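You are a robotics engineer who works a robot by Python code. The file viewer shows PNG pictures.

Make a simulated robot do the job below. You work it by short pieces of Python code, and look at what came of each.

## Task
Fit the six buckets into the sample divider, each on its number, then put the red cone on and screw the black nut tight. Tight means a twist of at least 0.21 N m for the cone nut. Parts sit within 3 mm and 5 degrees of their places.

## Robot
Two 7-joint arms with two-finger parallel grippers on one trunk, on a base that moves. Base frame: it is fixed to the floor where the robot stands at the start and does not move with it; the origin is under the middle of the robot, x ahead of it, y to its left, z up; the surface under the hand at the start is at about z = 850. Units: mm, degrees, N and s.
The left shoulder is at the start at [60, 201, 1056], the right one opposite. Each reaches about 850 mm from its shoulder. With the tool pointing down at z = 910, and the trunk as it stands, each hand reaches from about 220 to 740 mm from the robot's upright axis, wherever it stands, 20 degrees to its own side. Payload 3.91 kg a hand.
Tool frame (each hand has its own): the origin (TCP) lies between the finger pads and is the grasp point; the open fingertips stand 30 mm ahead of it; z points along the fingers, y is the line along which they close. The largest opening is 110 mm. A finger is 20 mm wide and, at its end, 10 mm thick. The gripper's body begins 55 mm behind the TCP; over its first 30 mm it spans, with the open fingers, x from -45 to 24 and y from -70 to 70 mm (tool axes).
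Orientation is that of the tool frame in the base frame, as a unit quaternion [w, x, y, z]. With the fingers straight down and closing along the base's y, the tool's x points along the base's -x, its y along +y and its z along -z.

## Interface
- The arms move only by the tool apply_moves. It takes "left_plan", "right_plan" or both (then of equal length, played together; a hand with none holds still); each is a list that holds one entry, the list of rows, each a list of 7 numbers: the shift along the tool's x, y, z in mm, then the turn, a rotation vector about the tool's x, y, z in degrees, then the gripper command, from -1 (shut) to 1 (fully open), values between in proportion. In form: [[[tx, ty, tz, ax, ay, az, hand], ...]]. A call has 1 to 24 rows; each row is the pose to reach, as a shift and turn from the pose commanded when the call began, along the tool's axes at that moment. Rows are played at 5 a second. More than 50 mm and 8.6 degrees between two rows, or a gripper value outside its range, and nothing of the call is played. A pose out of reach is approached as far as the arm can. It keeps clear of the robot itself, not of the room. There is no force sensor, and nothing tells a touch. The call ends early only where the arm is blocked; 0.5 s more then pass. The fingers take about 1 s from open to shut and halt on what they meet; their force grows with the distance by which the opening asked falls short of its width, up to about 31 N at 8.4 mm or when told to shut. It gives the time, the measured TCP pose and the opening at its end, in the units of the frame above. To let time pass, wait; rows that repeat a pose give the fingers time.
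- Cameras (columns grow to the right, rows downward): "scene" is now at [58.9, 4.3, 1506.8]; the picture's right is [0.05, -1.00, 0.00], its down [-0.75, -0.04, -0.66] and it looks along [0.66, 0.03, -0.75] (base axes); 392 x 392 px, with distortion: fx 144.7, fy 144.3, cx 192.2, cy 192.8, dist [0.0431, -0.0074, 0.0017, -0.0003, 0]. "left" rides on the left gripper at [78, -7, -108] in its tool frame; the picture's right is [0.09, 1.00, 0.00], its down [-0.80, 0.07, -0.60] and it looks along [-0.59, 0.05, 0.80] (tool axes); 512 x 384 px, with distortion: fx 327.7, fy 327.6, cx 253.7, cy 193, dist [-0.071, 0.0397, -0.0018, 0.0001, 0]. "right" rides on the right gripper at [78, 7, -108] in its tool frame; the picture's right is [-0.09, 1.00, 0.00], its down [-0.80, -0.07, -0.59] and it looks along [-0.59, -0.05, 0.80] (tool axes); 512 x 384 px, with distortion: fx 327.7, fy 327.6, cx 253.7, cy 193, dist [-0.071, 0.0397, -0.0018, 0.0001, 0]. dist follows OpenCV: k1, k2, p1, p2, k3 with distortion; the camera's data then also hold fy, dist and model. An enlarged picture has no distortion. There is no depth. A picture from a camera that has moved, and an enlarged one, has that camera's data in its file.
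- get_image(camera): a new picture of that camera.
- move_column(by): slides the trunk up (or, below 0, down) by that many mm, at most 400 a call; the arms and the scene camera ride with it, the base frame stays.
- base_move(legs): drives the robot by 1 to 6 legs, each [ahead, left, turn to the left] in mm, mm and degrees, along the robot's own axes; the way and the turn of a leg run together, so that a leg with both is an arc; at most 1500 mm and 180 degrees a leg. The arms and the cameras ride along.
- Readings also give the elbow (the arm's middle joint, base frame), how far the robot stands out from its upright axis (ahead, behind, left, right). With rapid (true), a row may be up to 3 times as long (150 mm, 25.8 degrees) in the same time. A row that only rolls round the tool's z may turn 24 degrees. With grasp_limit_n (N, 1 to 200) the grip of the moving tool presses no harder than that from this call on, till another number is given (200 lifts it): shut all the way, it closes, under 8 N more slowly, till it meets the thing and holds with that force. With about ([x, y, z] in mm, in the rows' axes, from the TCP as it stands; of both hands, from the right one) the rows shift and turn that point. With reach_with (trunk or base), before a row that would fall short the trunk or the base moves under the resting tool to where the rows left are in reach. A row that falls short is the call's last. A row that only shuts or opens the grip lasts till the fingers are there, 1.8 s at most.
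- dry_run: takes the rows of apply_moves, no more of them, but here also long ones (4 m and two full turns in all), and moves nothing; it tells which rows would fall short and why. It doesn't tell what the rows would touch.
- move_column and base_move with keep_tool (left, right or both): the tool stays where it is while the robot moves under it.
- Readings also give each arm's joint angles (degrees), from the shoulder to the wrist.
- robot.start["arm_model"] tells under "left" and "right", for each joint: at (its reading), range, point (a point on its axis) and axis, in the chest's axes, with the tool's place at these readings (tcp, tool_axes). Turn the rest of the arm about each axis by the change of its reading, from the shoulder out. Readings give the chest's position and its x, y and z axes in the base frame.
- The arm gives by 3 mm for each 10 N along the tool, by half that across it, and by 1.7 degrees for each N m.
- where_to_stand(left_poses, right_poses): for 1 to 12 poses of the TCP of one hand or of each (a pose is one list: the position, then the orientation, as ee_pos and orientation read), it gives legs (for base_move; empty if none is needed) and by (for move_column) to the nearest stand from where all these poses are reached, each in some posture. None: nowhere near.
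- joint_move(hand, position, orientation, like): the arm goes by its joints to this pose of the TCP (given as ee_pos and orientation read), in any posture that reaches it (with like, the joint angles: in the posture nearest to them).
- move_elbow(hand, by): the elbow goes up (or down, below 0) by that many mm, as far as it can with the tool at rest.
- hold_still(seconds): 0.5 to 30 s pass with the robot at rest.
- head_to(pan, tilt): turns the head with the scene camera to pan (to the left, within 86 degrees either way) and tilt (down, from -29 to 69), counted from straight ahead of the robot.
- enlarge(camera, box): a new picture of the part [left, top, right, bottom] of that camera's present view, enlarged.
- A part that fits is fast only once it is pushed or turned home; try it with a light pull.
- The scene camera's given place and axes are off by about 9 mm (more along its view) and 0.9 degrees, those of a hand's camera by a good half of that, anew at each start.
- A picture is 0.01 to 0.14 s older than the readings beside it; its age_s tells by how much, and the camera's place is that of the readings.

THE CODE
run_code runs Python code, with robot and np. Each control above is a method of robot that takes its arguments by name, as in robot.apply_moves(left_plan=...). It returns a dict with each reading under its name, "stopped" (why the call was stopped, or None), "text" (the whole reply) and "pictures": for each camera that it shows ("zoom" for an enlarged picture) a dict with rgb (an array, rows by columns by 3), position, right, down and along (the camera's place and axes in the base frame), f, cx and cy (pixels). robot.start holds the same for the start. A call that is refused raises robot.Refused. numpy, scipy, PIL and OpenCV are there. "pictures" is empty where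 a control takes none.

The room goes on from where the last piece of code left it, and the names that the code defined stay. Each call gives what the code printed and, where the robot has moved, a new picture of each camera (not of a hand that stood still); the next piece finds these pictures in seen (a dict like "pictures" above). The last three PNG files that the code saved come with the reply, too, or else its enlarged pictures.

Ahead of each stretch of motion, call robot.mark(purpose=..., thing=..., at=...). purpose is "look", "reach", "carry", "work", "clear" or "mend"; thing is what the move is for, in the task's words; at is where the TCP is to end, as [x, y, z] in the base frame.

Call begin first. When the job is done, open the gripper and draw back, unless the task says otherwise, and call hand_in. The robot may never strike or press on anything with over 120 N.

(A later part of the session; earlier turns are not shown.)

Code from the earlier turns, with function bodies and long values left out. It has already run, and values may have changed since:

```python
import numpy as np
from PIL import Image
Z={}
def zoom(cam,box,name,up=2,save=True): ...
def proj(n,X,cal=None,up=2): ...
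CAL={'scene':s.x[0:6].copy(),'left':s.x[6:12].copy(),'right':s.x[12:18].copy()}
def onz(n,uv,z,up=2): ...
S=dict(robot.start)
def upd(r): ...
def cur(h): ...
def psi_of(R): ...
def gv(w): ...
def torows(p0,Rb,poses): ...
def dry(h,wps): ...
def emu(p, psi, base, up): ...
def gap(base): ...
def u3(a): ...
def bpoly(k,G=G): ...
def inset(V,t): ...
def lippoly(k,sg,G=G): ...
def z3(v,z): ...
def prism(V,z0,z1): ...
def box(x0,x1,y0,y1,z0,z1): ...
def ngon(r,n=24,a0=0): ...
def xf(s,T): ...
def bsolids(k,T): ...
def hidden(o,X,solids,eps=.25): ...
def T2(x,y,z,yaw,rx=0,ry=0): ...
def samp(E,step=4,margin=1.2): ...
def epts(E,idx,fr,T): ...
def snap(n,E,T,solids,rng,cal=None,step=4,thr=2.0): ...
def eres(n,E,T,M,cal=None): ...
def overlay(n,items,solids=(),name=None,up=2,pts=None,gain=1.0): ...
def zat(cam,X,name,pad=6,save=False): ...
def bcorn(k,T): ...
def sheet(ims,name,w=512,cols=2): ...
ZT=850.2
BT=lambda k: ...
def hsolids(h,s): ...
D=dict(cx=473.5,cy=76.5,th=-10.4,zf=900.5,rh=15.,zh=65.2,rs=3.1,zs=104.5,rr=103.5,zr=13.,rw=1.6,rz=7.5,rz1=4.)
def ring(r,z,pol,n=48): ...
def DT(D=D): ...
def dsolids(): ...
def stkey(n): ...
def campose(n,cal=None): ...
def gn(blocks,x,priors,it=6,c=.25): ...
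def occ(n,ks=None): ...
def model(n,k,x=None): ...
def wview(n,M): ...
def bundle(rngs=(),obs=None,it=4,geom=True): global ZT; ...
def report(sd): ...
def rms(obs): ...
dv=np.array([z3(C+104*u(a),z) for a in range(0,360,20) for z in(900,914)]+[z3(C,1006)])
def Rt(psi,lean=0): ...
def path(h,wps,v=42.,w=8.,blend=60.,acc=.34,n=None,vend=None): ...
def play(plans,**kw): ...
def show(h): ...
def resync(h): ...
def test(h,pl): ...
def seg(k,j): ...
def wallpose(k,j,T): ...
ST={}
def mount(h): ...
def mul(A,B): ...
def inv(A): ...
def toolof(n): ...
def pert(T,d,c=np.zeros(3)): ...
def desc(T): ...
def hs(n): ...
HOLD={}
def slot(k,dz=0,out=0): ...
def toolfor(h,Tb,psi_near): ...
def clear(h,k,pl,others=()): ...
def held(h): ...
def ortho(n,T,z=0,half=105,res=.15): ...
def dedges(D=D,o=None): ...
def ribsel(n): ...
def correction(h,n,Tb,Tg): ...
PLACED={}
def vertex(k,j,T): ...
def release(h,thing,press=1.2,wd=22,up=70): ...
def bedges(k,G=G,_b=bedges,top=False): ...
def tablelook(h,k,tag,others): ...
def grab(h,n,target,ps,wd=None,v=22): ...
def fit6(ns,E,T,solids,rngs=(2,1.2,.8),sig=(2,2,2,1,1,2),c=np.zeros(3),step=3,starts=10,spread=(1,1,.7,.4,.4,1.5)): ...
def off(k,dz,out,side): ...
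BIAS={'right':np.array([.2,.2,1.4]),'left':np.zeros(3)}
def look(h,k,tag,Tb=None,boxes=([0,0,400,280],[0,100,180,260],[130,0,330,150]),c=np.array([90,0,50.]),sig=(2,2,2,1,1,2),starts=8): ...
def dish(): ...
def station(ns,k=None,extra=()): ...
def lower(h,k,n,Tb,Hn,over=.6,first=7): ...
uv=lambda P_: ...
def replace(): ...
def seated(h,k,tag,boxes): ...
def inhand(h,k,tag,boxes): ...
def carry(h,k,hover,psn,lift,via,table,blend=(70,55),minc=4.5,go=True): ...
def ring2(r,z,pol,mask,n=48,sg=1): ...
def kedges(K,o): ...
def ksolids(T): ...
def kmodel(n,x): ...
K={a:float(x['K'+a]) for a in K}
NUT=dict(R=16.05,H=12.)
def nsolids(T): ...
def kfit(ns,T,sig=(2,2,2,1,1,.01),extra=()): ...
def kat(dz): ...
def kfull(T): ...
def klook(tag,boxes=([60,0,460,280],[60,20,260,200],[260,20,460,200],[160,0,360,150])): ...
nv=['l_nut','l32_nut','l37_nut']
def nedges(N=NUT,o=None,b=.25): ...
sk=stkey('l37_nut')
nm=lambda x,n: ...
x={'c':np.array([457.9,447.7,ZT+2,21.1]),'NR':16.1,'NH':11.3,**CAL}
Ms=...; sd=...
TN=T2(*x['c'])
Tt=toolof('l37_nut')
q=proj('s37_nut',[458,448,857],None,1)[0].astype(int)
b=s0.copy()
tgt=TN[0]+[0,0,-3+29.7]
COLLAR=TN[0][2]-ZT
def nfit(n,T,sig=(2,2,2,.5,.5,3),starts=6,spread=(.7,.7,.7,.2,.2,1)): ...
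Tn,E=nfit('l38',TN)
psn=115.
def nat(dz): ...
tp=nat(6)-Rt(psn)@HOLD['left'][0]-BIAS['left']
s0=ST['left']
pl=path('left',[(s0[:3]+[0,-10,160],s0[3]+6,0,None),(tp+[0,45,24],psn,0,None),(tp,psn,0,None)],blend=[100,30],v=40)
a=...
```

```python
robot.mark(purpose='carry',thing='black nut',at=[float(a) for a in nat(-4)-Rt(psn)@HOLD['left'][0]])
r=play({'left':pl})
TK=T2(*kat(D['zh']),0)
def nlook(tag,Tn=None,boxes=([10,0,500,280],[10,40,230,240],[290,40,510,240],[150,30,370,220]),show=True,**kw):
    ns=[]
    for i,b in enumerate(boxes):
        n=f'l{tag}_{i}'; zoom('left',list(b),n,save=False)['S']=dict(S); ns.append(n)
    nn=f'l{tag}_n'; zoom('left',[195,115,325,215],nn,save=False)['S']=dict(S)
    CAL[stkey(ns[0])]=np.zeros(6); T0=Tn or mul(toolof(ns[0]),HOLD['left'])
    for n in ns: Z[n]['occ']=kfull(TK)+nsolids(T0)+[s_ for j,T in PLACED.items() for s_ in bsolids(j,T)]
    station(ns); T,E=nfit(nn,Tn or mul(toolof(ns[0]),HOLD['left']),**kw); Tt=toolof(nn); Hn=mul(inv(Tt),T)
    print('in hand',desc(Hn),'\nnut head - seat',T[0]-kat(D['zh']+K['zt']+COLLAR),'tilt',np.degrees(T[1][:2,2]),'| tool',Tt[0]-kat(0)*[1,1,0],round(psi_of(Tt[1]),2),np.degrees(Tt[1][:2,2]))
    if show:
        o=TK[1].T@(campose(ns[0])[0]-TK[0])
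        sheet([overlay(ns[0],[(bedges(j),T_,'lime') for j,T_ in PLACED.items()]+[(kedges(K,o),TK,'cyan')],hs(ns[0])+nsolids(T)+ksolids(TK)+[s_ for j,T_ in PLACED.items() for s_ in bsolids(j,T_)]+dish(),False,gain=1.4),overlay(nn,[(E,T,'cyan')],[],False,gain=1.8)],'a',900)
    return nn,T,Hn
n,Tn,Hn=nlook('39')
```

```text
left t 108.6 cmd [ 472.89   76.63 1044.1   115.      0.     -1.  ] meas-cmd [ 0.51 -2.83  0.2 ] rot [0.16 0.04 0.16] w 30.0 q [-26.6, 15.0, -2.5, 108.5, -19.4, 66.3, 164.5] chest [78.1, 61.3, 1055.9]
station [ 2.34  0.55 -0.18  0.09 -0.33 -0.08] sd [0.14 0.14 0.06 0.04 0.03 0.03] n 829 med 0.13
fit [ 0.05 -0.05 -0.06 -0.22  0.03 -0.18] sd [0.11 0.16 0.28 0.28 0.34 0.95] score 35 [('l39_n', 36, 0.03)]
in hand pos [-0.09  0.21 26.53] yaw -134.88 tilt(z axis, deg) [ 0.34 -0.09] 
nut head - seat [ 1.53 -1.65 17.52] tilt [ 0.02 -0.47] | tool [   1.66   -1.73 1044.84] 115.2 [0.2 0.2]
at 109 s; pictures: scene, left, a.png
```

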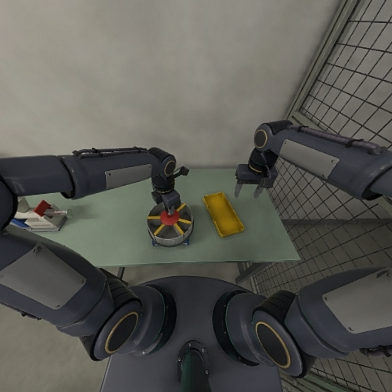

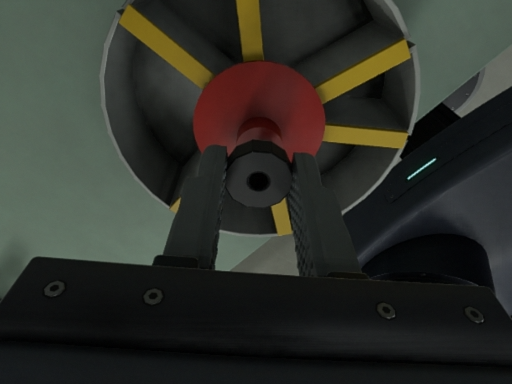

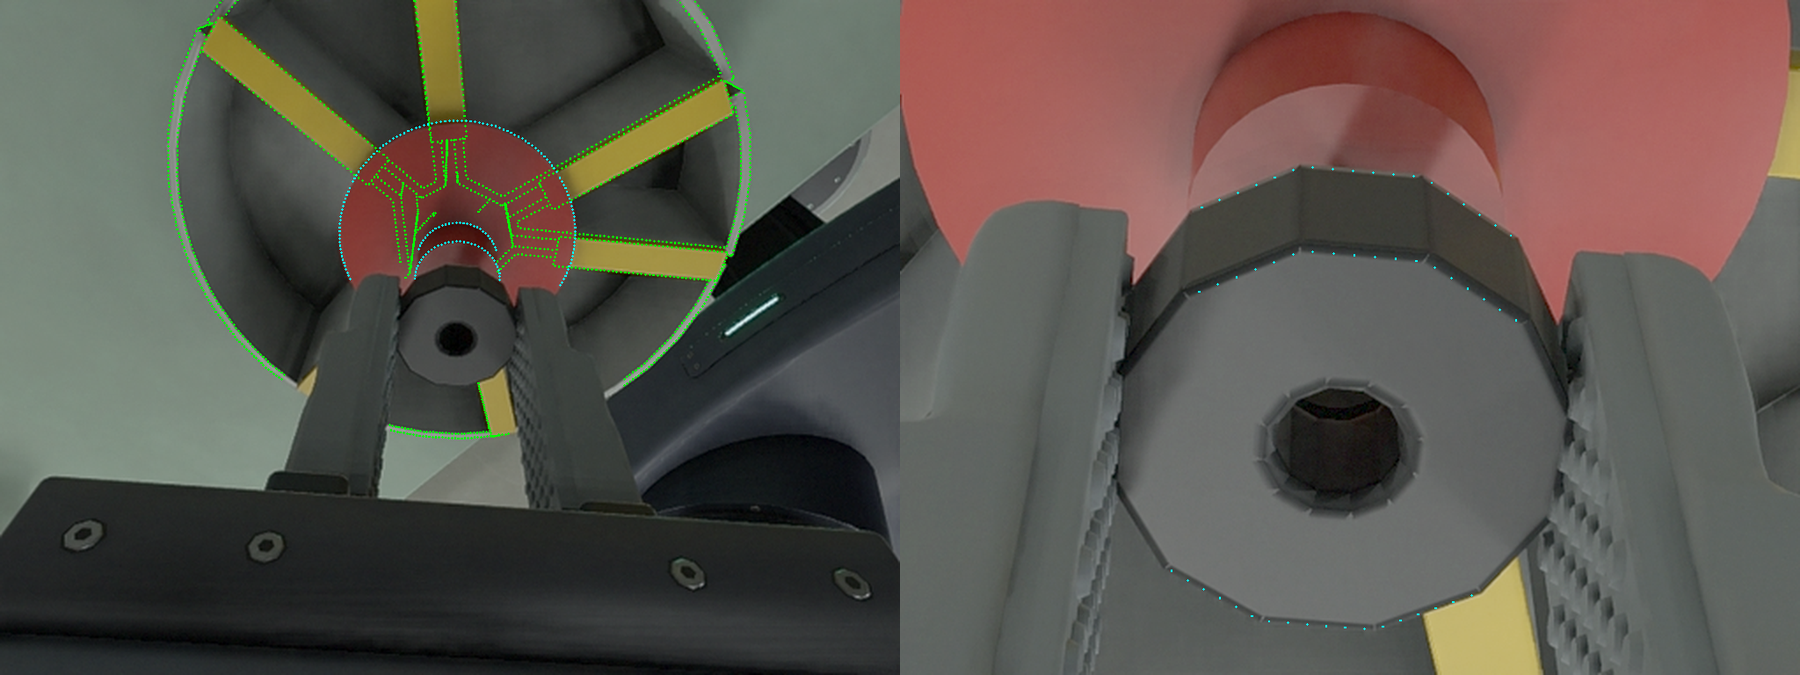

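```python
o=TK[1].T@(campose('l39_3')[0]-TK[0]); Ek=kedges(K,o)
Tk=fit6(['l39_3','l39_n'],Ek,TK,lambda n_,T:hs(n_)+nsolids(Tn)+ksolids(T),sig=(1,1,1,.2,.2,.01),c=np.array([0,0,14.]),starts=4,spread=(.5,.5,.5,.1,.1,0))
print('cone',Tk[0]-TK[0])
HOLD['left']=Hn
seat=lambda:kat(D['zh']+K['zt']+COLLAR)
d=seat()+.4*(Tk[0]-TK[0])*[1,1,0]-Tn[0]; s0=ST['left'].copy(); print(d)
pl=path('left',[(s0[:3]+[d[0],d[1],-2.5],s0[3],0,None),(s0[:3]+[d[0],d[1],-9.5],s0[3],0,None)],v=3,blend=1,acc=.5)
r=play({'left':pl})
n,Tn,Hn=nlook('40')
```

```text
fit [-0.02 -0.02  0.68  0.2  -0.12 -0.  ] sd [0.04 0.05 0.15 0.11 0.09 0.01] score 65 [('l39_3', 51, 0.07), ('l39_n', 24, 0.04)]
cone [0.01 0.03 0.68]
[ -1.53   1.66 -17.52]
left t 109.9 cmd [ 471.36   78.29 1034.6   115.      0.     -1.  ] meas-cmd [-0.16 -0.79  1.7 ] rot [ 0.1  -0.06  0.16] w 30.0 q [-26.3, 14.9, -2.8, 110.1, -19.6, 64.5, 164.6] chest [78.0, 61.1, 1056.0]
station [ 1.77  0.69 -0.25 -0.01 -0.18 -0.15] sd [0.14 0.14 0.06 0.04 0.03 0.03] n 784 med 0.13
fit [-0.07  0.22 -0.32  0.17  0.11  0.08] sd [0.11 0.15 0.28 0.28 0.34 0.94] score 35 [('l40_n', 36, 0.02)]
in hand pos [-0.34  0.18 26.85] yaw -134.96 tilt(z axis, deg) [ 0.54 -0.12] 
nut head - seat [-1.    1.82  9.51] tilt [ 0.05 -0.6 ] | tool [  -0.83    1.52 1037.15] 115.17 [0.28 0.15]
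at 110 s; pictures: scene, left, a.png
```

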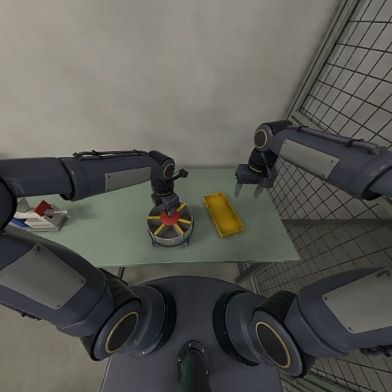

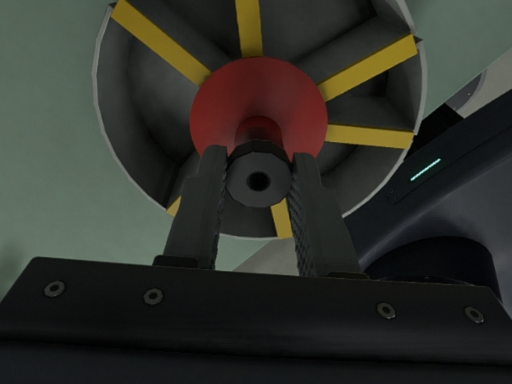

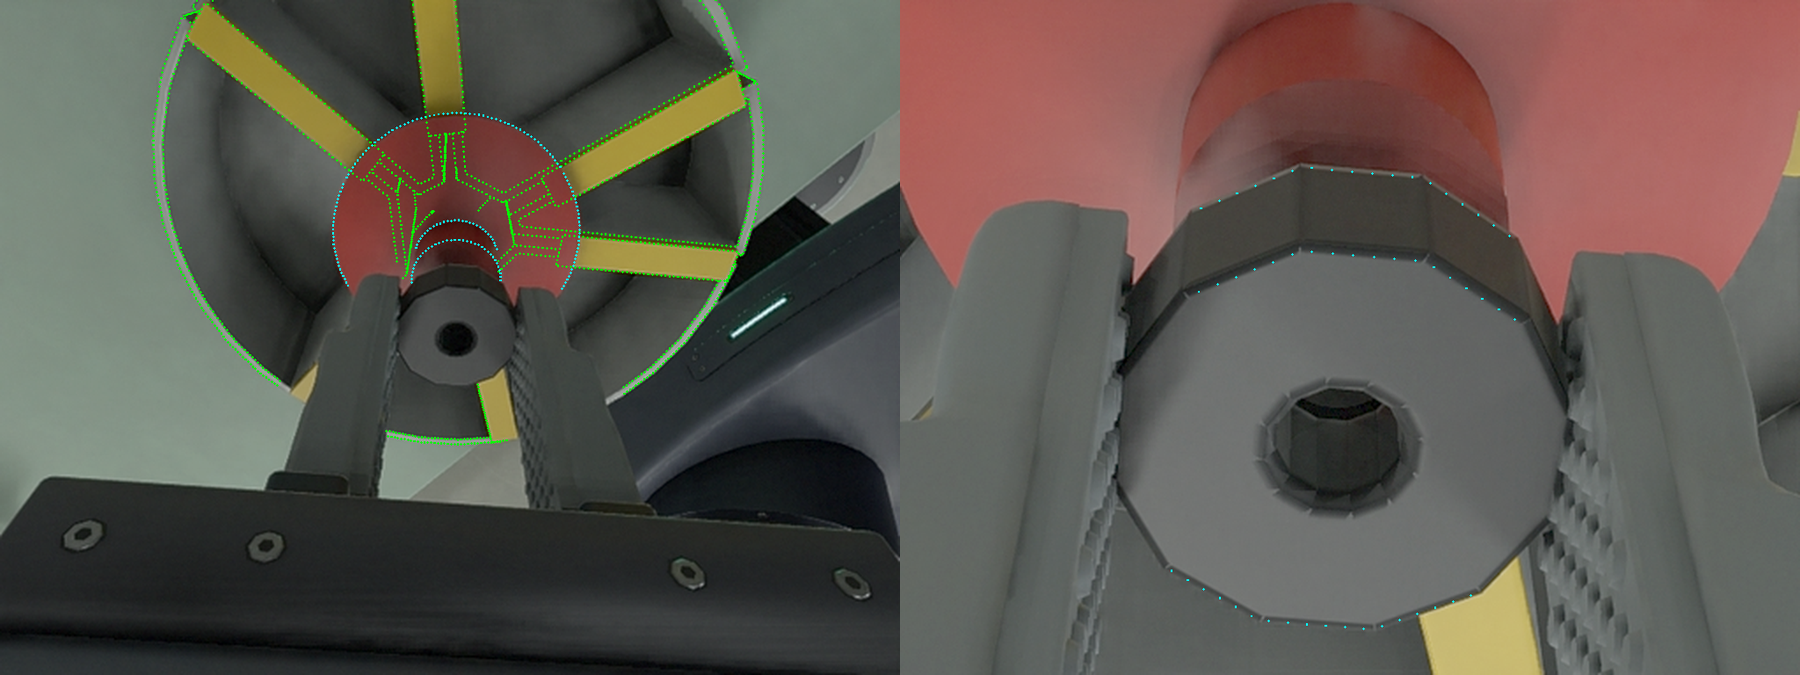

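```python
for q in [(617,384),(540,361),(700,358),(580,379),(660,377)]:
    X=onz('l37_b',q,ZT,2.5); print('table edge r',np.linalg.norm(X[:2]-TN[0][:2]).round(2))
for q in [(575,430),(630,433),(685,412),(532,400)]:
    X=onz('l37_b',q,TN[0][2],2.5); print('head bottom r',np.linalg.norm(X[:2]-TN[0][:2]).round(2))
for q in [(607,325),(660,330),(580,527),(635,530),(508,450),(725,420)]:
    X=onz('l37_b',q,TN[0][2]+10.3,2.5); print('top bore r',np.linalg.norm(X[:2]-TN[0][:2]).round(2))
ims=[]
for n_ in('l39_n','l40_n'): pass
zoom('left',[217,148,302,212],'l40_h',save=False)['S']=dict(S)
a=Z['l40_h']['rgb']; Image.fromarray((255*(a/255.)**.4).astype(np.uint8)).resize((1024,768),Image.LANCZOS).save('a.png')
zat('scene',[kat(105)],'s40'); a=Z['s40']['rgb']; q=proj('s40',kat(105),None,1)[0].astype(int)
Image.fromarray((255*(a/255.)**.6).astype(np.uint8)[q[1]-60:q[1]+60,q[0]-60:q[0]+60]).resize((840,840),Image.LANCZOS).save('b.png')
```

```text
table edge r 5.55
table edge r 5.54
table edge r 5.63
table edge r 5.54
table edge r 5.56
head bottom r 4.86
head bottom r 4.71
head bottom r 4.68
head bottom r 4.74
top bore r 4.46
top bore r 4.53
top bore r 4.25
top bore r 4.17
top bore r 4.34
top bore r 4.18
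at 110 s; pictures: a.png, b.png
```

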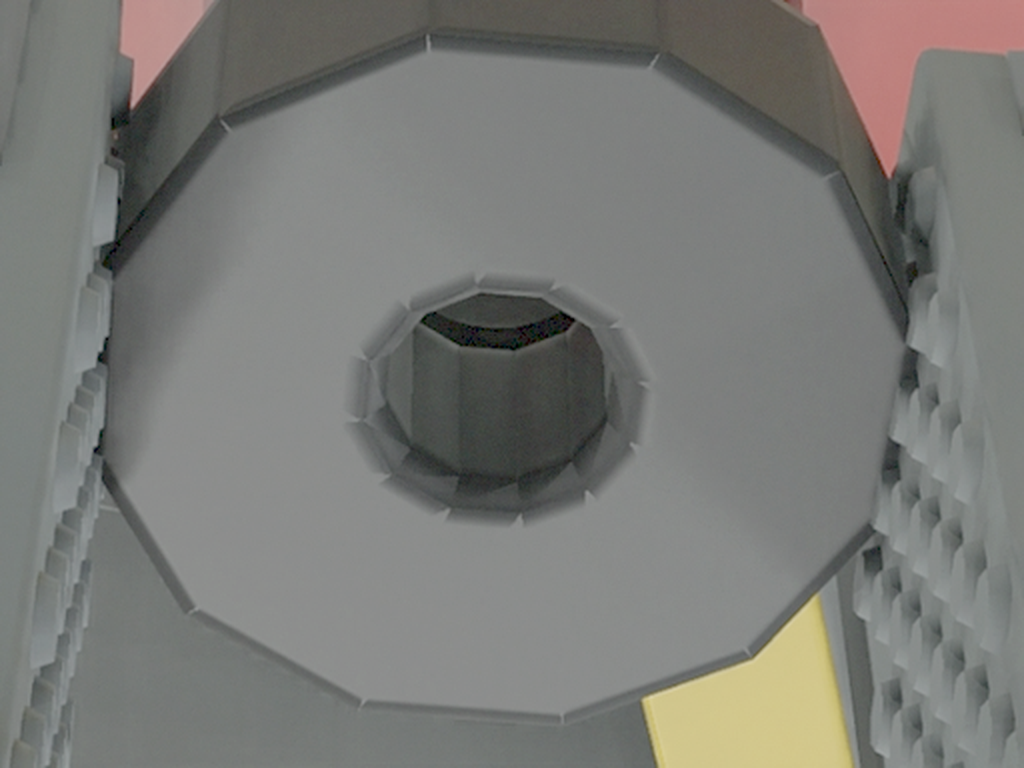

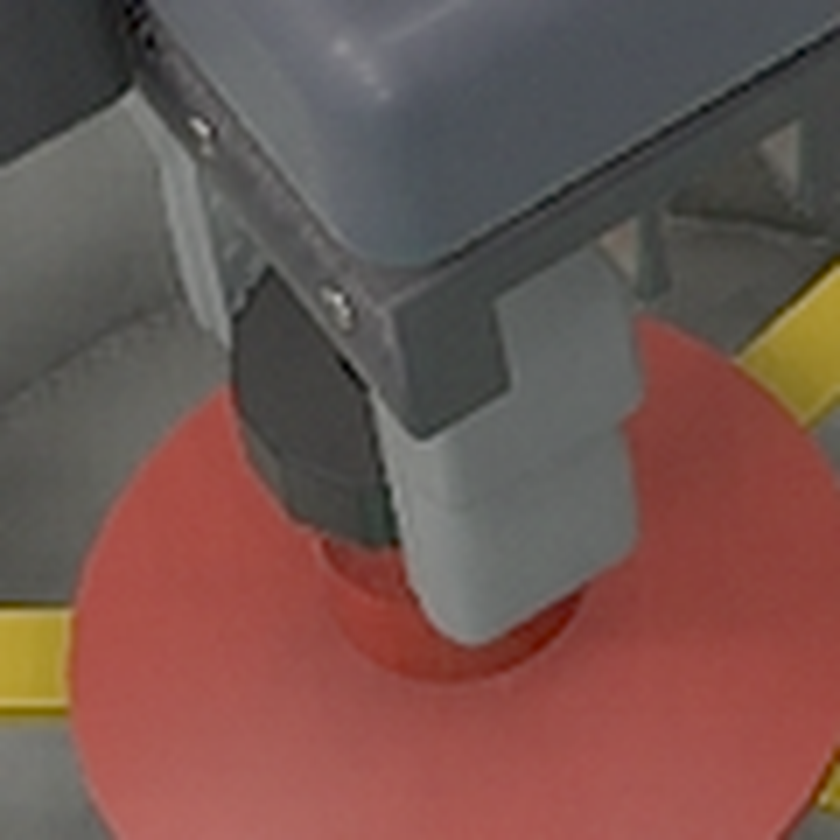

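```python
s0=ST['left'].copy()
pl=path('left',[(s0[:3]+[.7,-1.2,-1],s0[3],0,None),(s0[:3]+[.7,-1.2,-5],s0[3],0,None)],v=2,blend=.5,acc=.5)
r=play({'left':pl})
n,Tn,Hn=nlook('41')
```

```text
left t 111.1 cmd [ 472.06   77.09 1029.6   115.      0.     -1.  ] meas-cmd [-1.16 -1.59  2.  ] rot [ 0.1  -0.06  0.16] w 30.0 q [-26.3, 15.5, -2.9, 110.6, -19.9, 63.5, 164.9] chest [78.5, 61.2, 1056.0]
station [ 1.91  0.64 -0.82  0.07 -0.23 -0.12] sd [0.13 0.15 0.06 0.04 0.03 0.02] n 776 med 0.13
fit [-0.05  0.26 -0.62  0.09  0.17  0.42] sd [0.11 0.15 0.28 0.28 0.34 0.94] score 35 [('l41_n', 36, 0.02)]
in hand pos [-0.36  0.16 27.15] yaw -135.30 tilt(z axis, deg) [ 0.5  -0.21] 
nut head - seat [-0.49  0.35  3.2 ] tilt [ 0.08 -0.54] | tool [  -0.35    0.01 1031.13] 115.2 [0.32 0.18]
at 111 s; pictures: scene, left, a.png
```

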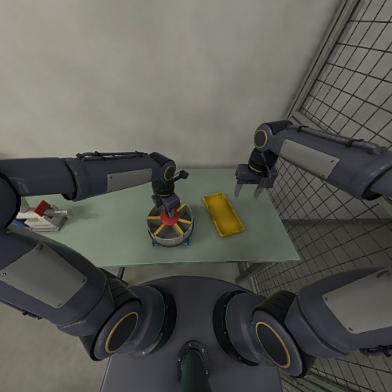

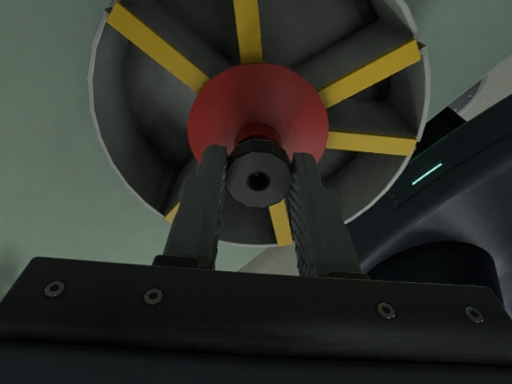

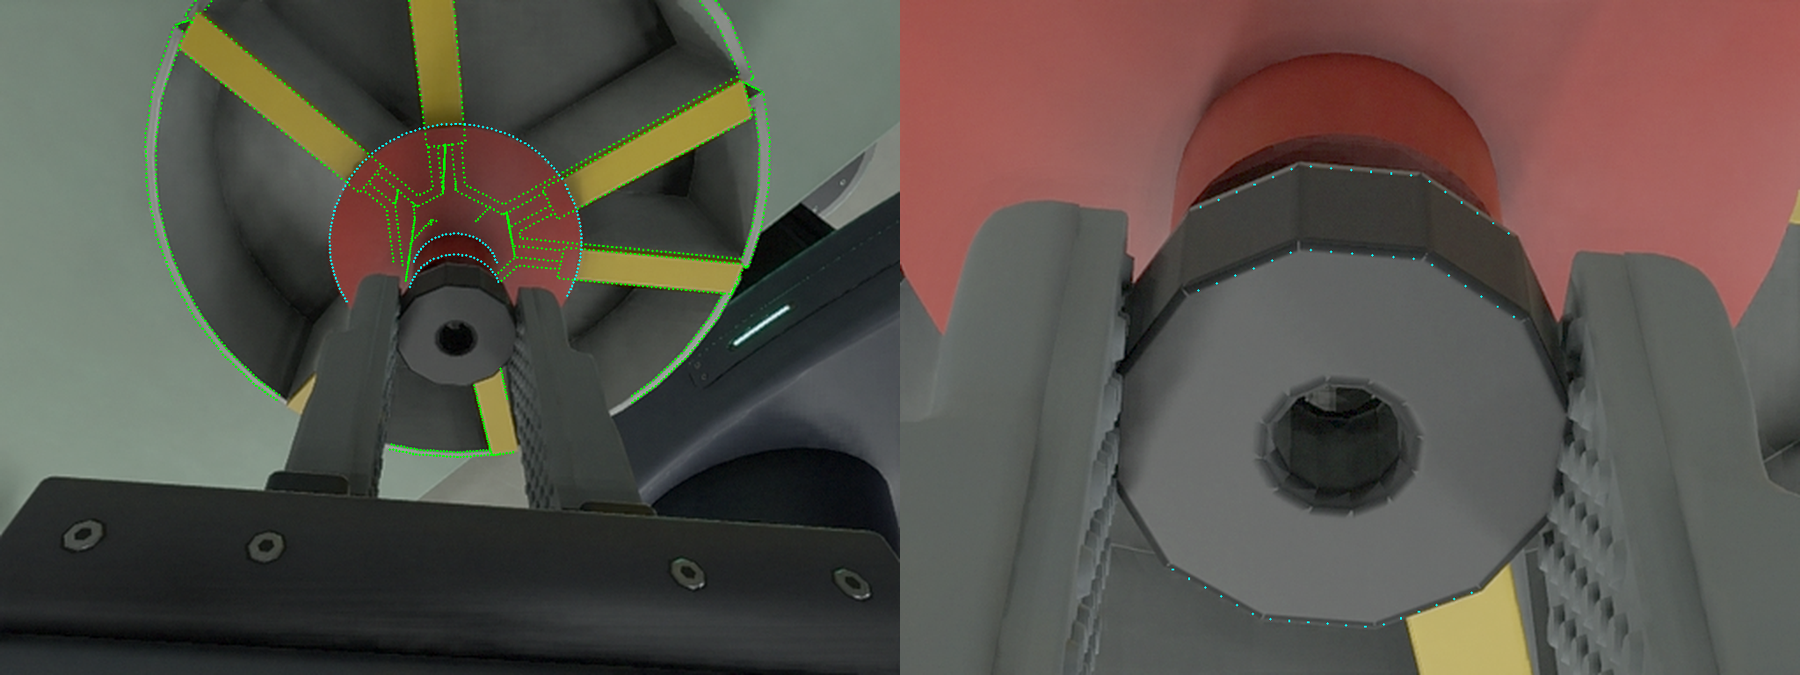

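```python
def hole(tag):
    n=f'l{tag}_h'; zoom('left',[217,148,302,212],n,save=False)['S']=dict(S); a=Z[n]['rgb']
    return Image.fromarray((255*(a/255.)**.45).astype(np.uint8)[110:290,150:350]).resize((800,720),Image.LANCZOS)
h41=hole('41')
def roll(s,to,w=22.,acc=.4):
    L=abs(to-s[3])/w; m=1
    pf=lambda m:np.minimum(1,np.minimum((np.arange(m)+1)*acc,(m-np.arange(m))*acc))
    while pf(m).sum()<L: m+=1
    out=np.tile(s,(m,1)); out[:,3]=s[3]+(to-s[3])*np.cumsum(pf(m))/pf(m).sum(); return out
s0=ST['left'].copy(); a=s0.copy(); a[2]-=2.0; a[0]+=.2; a[1]-=.15
robot.mark(purpose='work',thing='black nut',at=[float(v) for v in a[:3]])
r=play({'left':np.vstack([a,roll(a,s0[3]-180)])},grasp_limit_n=16)
HOLD['left']=Hn
n,Tn,Hn=nlook('42')
sheet([h41,hole('42')],'b',800)
```

```text
left t 113.7 cmd [ 472.26   76.94 1027.6   -65.      0.     -1.  ] meas-cmd [-1.26 -0.74  2.1 ] rot [-0.25  0.03  0.16] w 30.1 q [-6.2, 16.4, 20.5, 110.6, -25.9, 65.6, -9.4] chest [77.9, 61.1, 1055.9]
station [-1.27 -0.39 -0.54 -0.4   0.47 -0.52] sd [0.13 0.15 0.05 0.04 0.03 0.02] n 772 med 0.11
fit [-0.11 -0.12 -0.15 -0.92 -1.37  1.51] sd [0.12 0.16 0.28 0.3  0.36 0.98] score 31 [('l42_n', 36, 0.08)]
in hand pos [-0.57  0.1  27.29] yaw -136.78 tilt(z axis, deg) [ 1.91 -1.09] 
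nut head - seat [ 0.34 -0.59  2.05] tilt [-2.03  1.76] | tool [  -0.1     0.12 1030.12] -64.19 [ 0.22 -0.52]
at 114 s; pictures: scene, left, a.png, b.png
```

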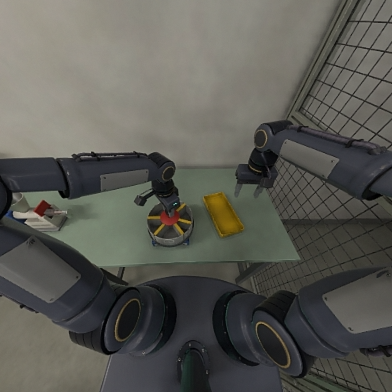

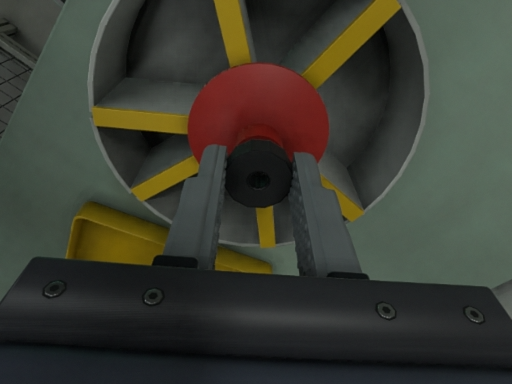

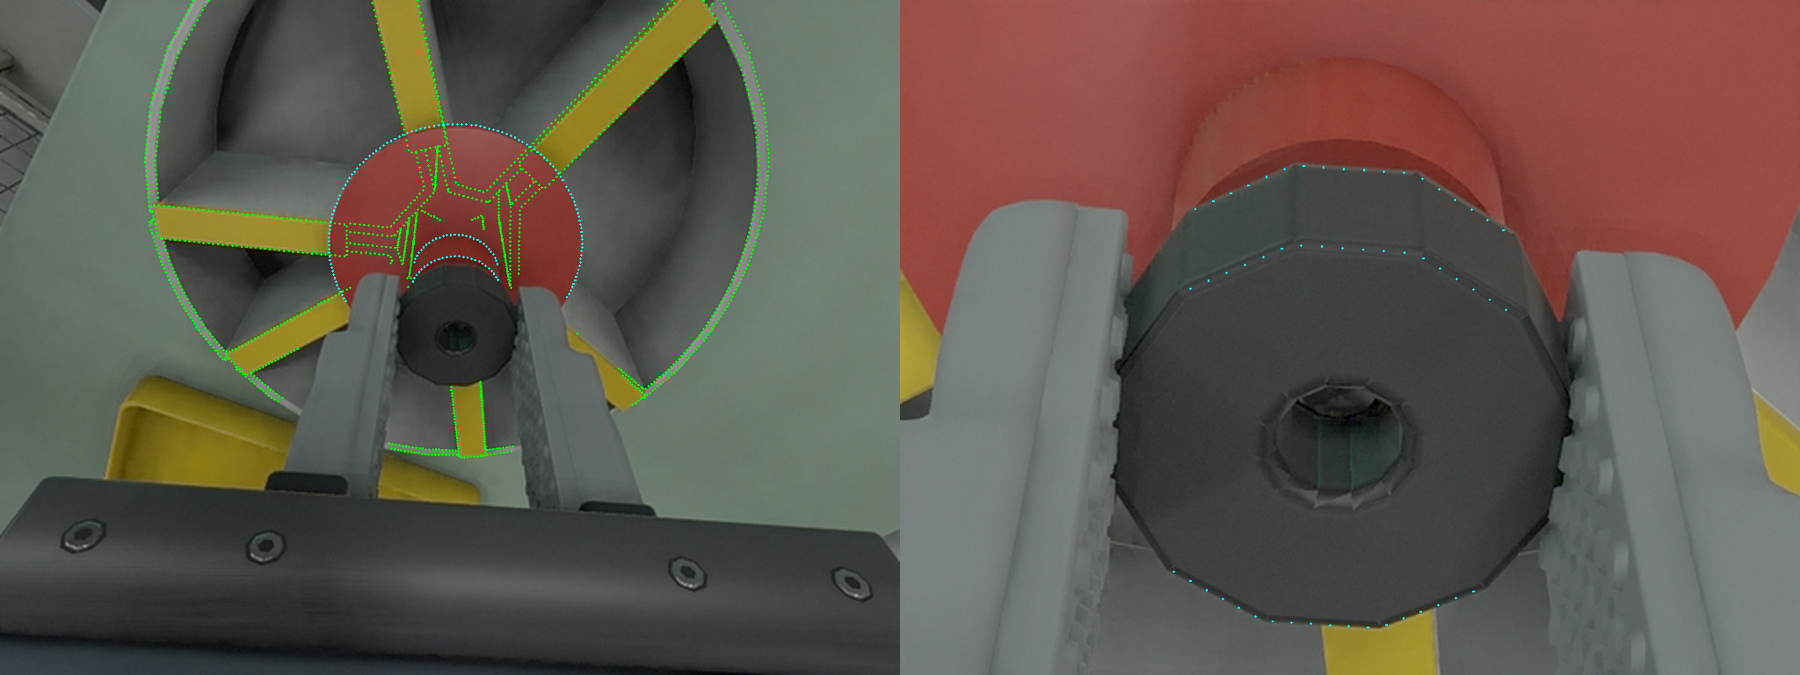

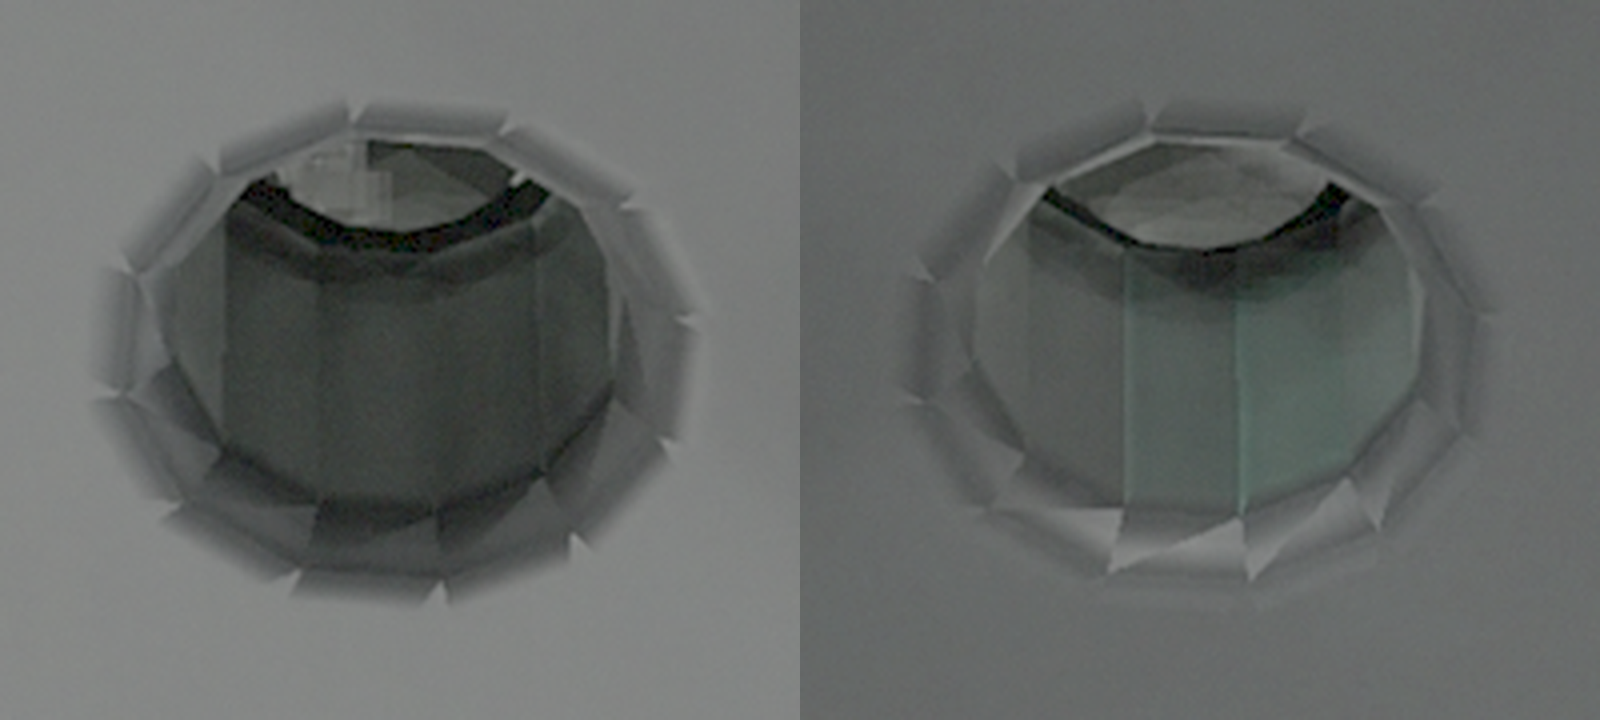

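```python
zat('scene',dv,'s42')
zoom('right',[430,0,512,100],'r42')['S']=dict(S)
sheet([Image.fromarray(Z[k]['rgb']) for k in('s38','s42')],'a',900)
def rotor(n):
    T0=DT(); Ea=[]
    for j,T in PLACED.items():
        Tr=mul(inv(T0),T); Ea+=[(Tr[0]+Tr[1]@e[0],Tr[0]+Tr[1]@e[1],e[2],Tr[1]@e[3]) for e in bedges(j) if e[0][2]>50]
    so=lambda n_,T:hs(n_)+kfull(TK)+[s_ for j,Tp in PLACED.items() for s_ in bsolids(j,mul(T,mul(inv(T0),Tp)))]
    return fit6([n],Ea,T0,so,sig=(2,2,.5,.05,.05,3),starts=5,spread=(.7,.7,.2,0,0,1))
for k in('s38','s42'): print(desc(rotor(k)))
```

```text
fit [ 0.05 -0.22 -0.19  0.    0.01 -0.04] sd [0.26 0.12 0.38 0.05 0.05 0.1 ] score 444 [('s38', 571, 0.11)]
pos [471.07  75.67 901.05] yaw -10.65 tilt(z axis, deg) [ 0.01 -0.  ]
fit [ 0.01 -0.25 -0.19 -0.    0.   -0.1 ] sd [0.24 0.13 0.38 0.05 0.05 0.12] score 325 [('s42', 407, 0.1)]
pos [471.03  75.65 901.04] yaw -10.71 tilt(z axis, deg) [0. 0.]
at 114 s; pictures: r42.png, a.png
```

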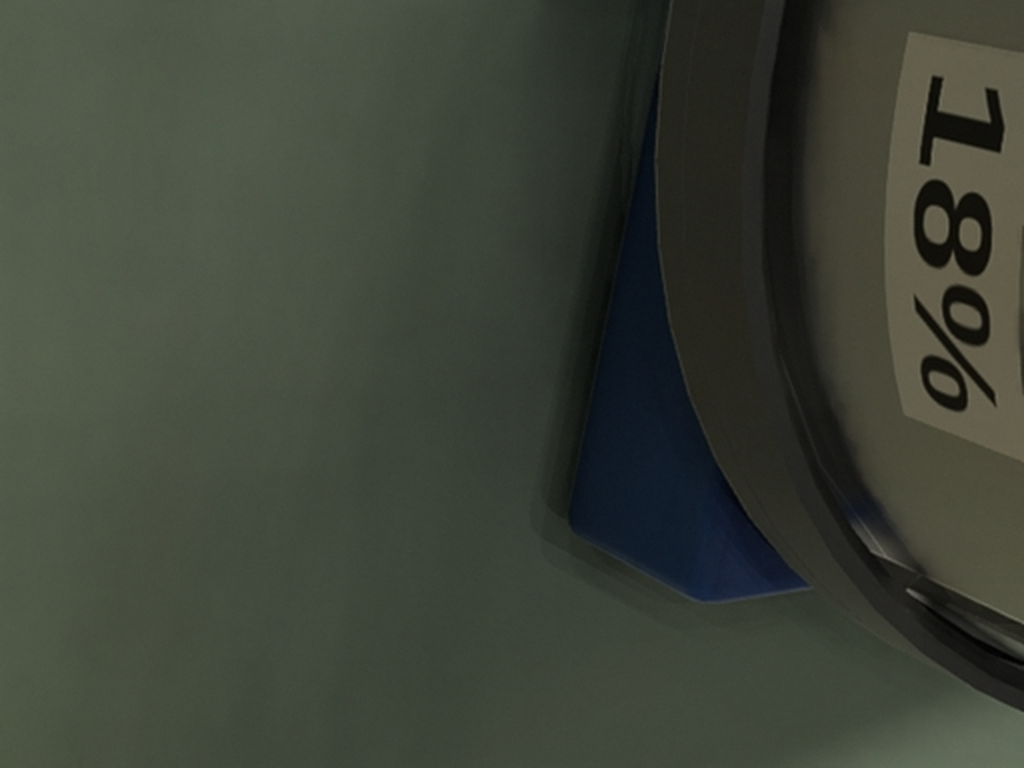

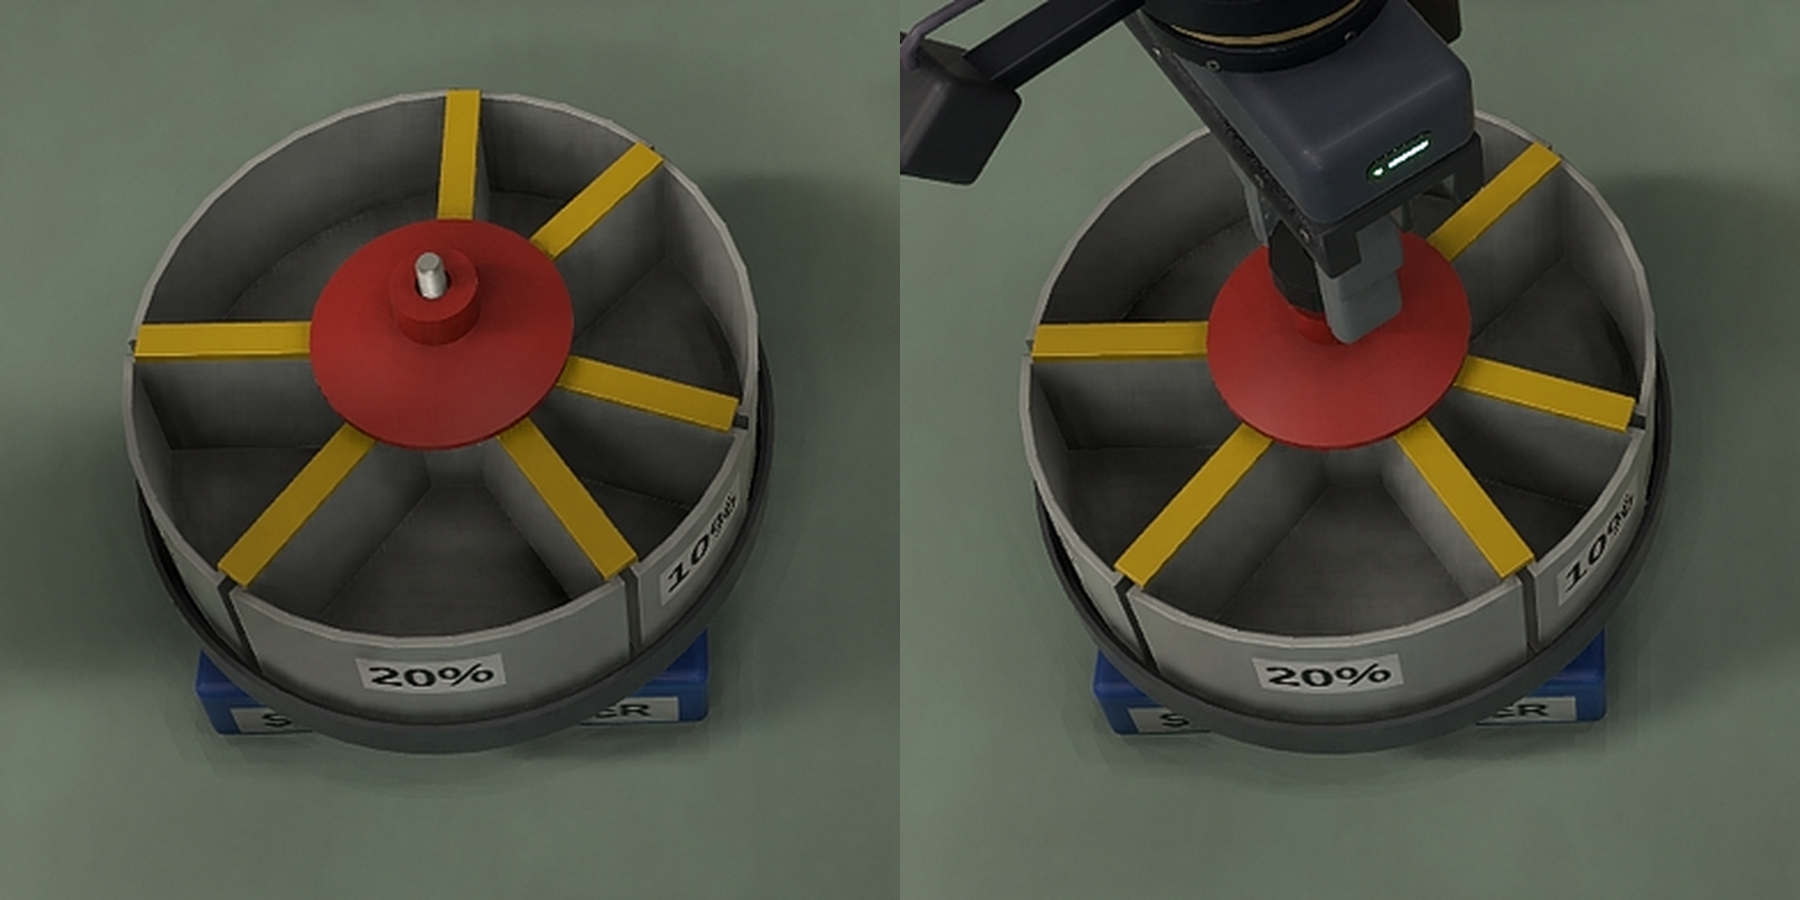

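```python
s0=ST['left'].copy()
r=play({'left':roll(s0,-215)})
n,Tn,Hn=nlook('43',sig=(2,2,2,.2,.2,3))
sheet([h41,hole('43')],'b',800)
```

```text
left t 116.0 cmd [ 472.26   76.94 1027.6  -215.      0.     -1.  ] meas-cmd [-1.36 -0.64  1.6 ] rot [ 0.    0.   -0.06] w 30.1 q [12.1, 20.0, 43.1, 110.7, -33.0, 69.1, -152.8] chest [78.1, 61.1, 1055.9]
station [ 0.16  1.05 -0.82  0.17 -0.02 -0.09] sd [0.12 0.18 0.06 0.05 0.03 0.02] n 802 med 0.13
fit [ 0.21 -0.14  0.48  0.1   0.06  1.4 ] sd [0.15 0.11 0.31 0.18 0.17 0.91] score 28 [('l43_n', 29, 0.02)]
in hand pos [-0.12  0.14 26.67] yaw -136.70 tilt(z axis, deg) [ 0.59 -0.17] 
nut head - seat [-0.21  0.08  2.55] tilt [ 0.49 -0.09] | tool [  -0.08    0.18 1030.01] 145.02 [ 0.1  -0.11]
at 116 s; pictures: scene, left, a.png, b.png
```

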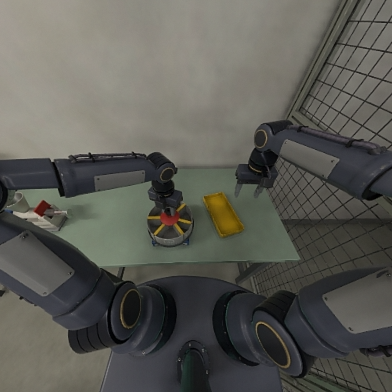

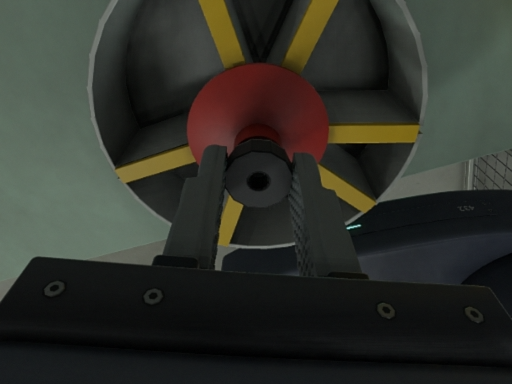

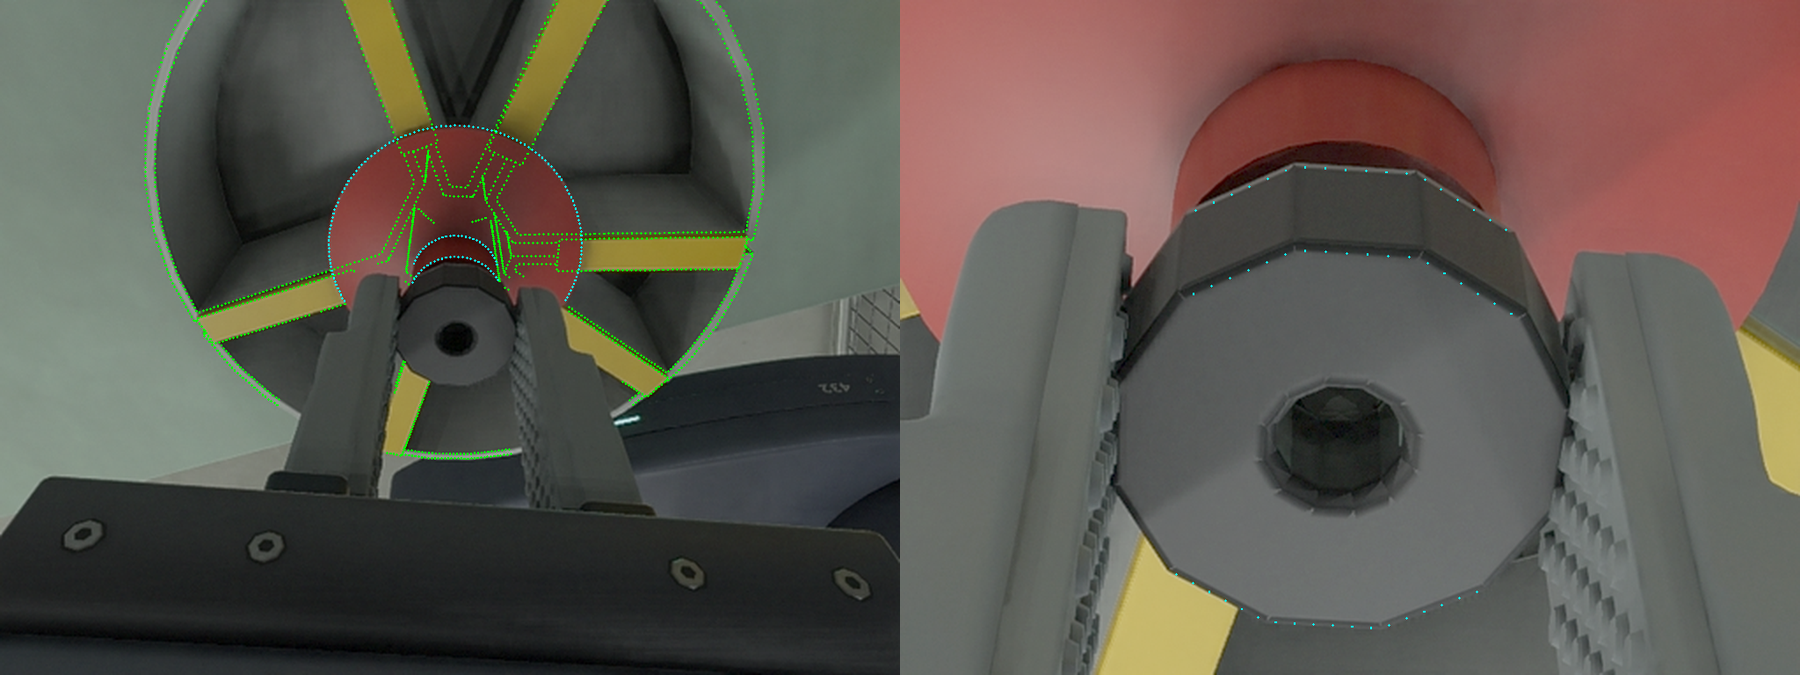

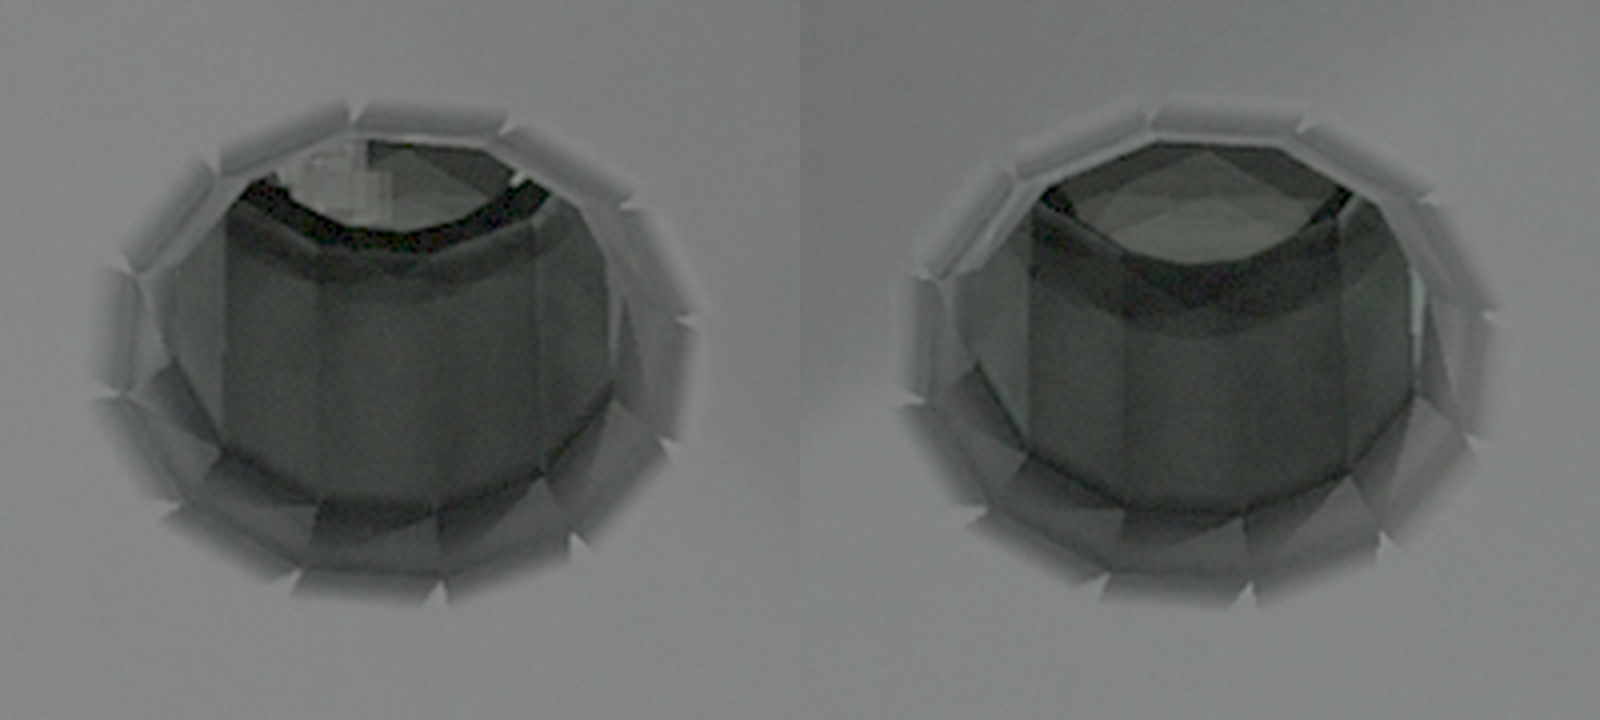

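```python
def regrip(to=115.):
    s0=ST['left'].copy(); a=s0.copy(); a[5]=gv(42); rr=roll(a,to,23.5,.5); b=rr[-1].copy(); b[5]=-1
    return np.vstack([a,rr,b])
robot.mark(purpose='work',thing='black nut',at=[float(v) for v in ST['left'][:3]-[0,0,1]])
r=play({'left':regrip(115.)})
n,Tn,Hn=nlook('44',sig=(2,2,2,.2,.2,3),spread=(.7,.7,1.2,.1,.1,1.5),starts=10)
sheet([h41,hole('44')],'b',800)
```

```text
left t 121.1 cmd [ 472.26   76.94 1027.6   115.      0.     -1.  ] meas-cmd [-1.86 -0.64  0.8 ] rot [0.12 0.19 0.22] w 30.6 q [-28.3, 15.7, -5.5, 110.6, -19.0, 63.2, 164.0] chest [78.0, 61.3, 1055.8]
station [-0.02  2.03 -0.7   0.06 -0.19 -0.09] sd [0.13 0.14 0.06 0.04 0.03 0.02] n 760 med 0.13
fit [ 0.23 -0.59  0.19  0.01 -0.    0.95] sd [0.1  0.14 0.25 0.17 0.18 0.93] score 35 [('l44_n', 36, 0.02)]
in hand pos [ 0.27  0.2  26.95] yaw -136.25 tilt(z axis, deg) [ 0.5  -0.21] 
nut head - seat [-0.56  0.33  2.01] tilt [ 0.34 -0.53] | tool [  -0.53    0.58 1029.75] 115.25 [0.07 0.16]
at 121 s; pictures: scene, left, a.png, b.png
```

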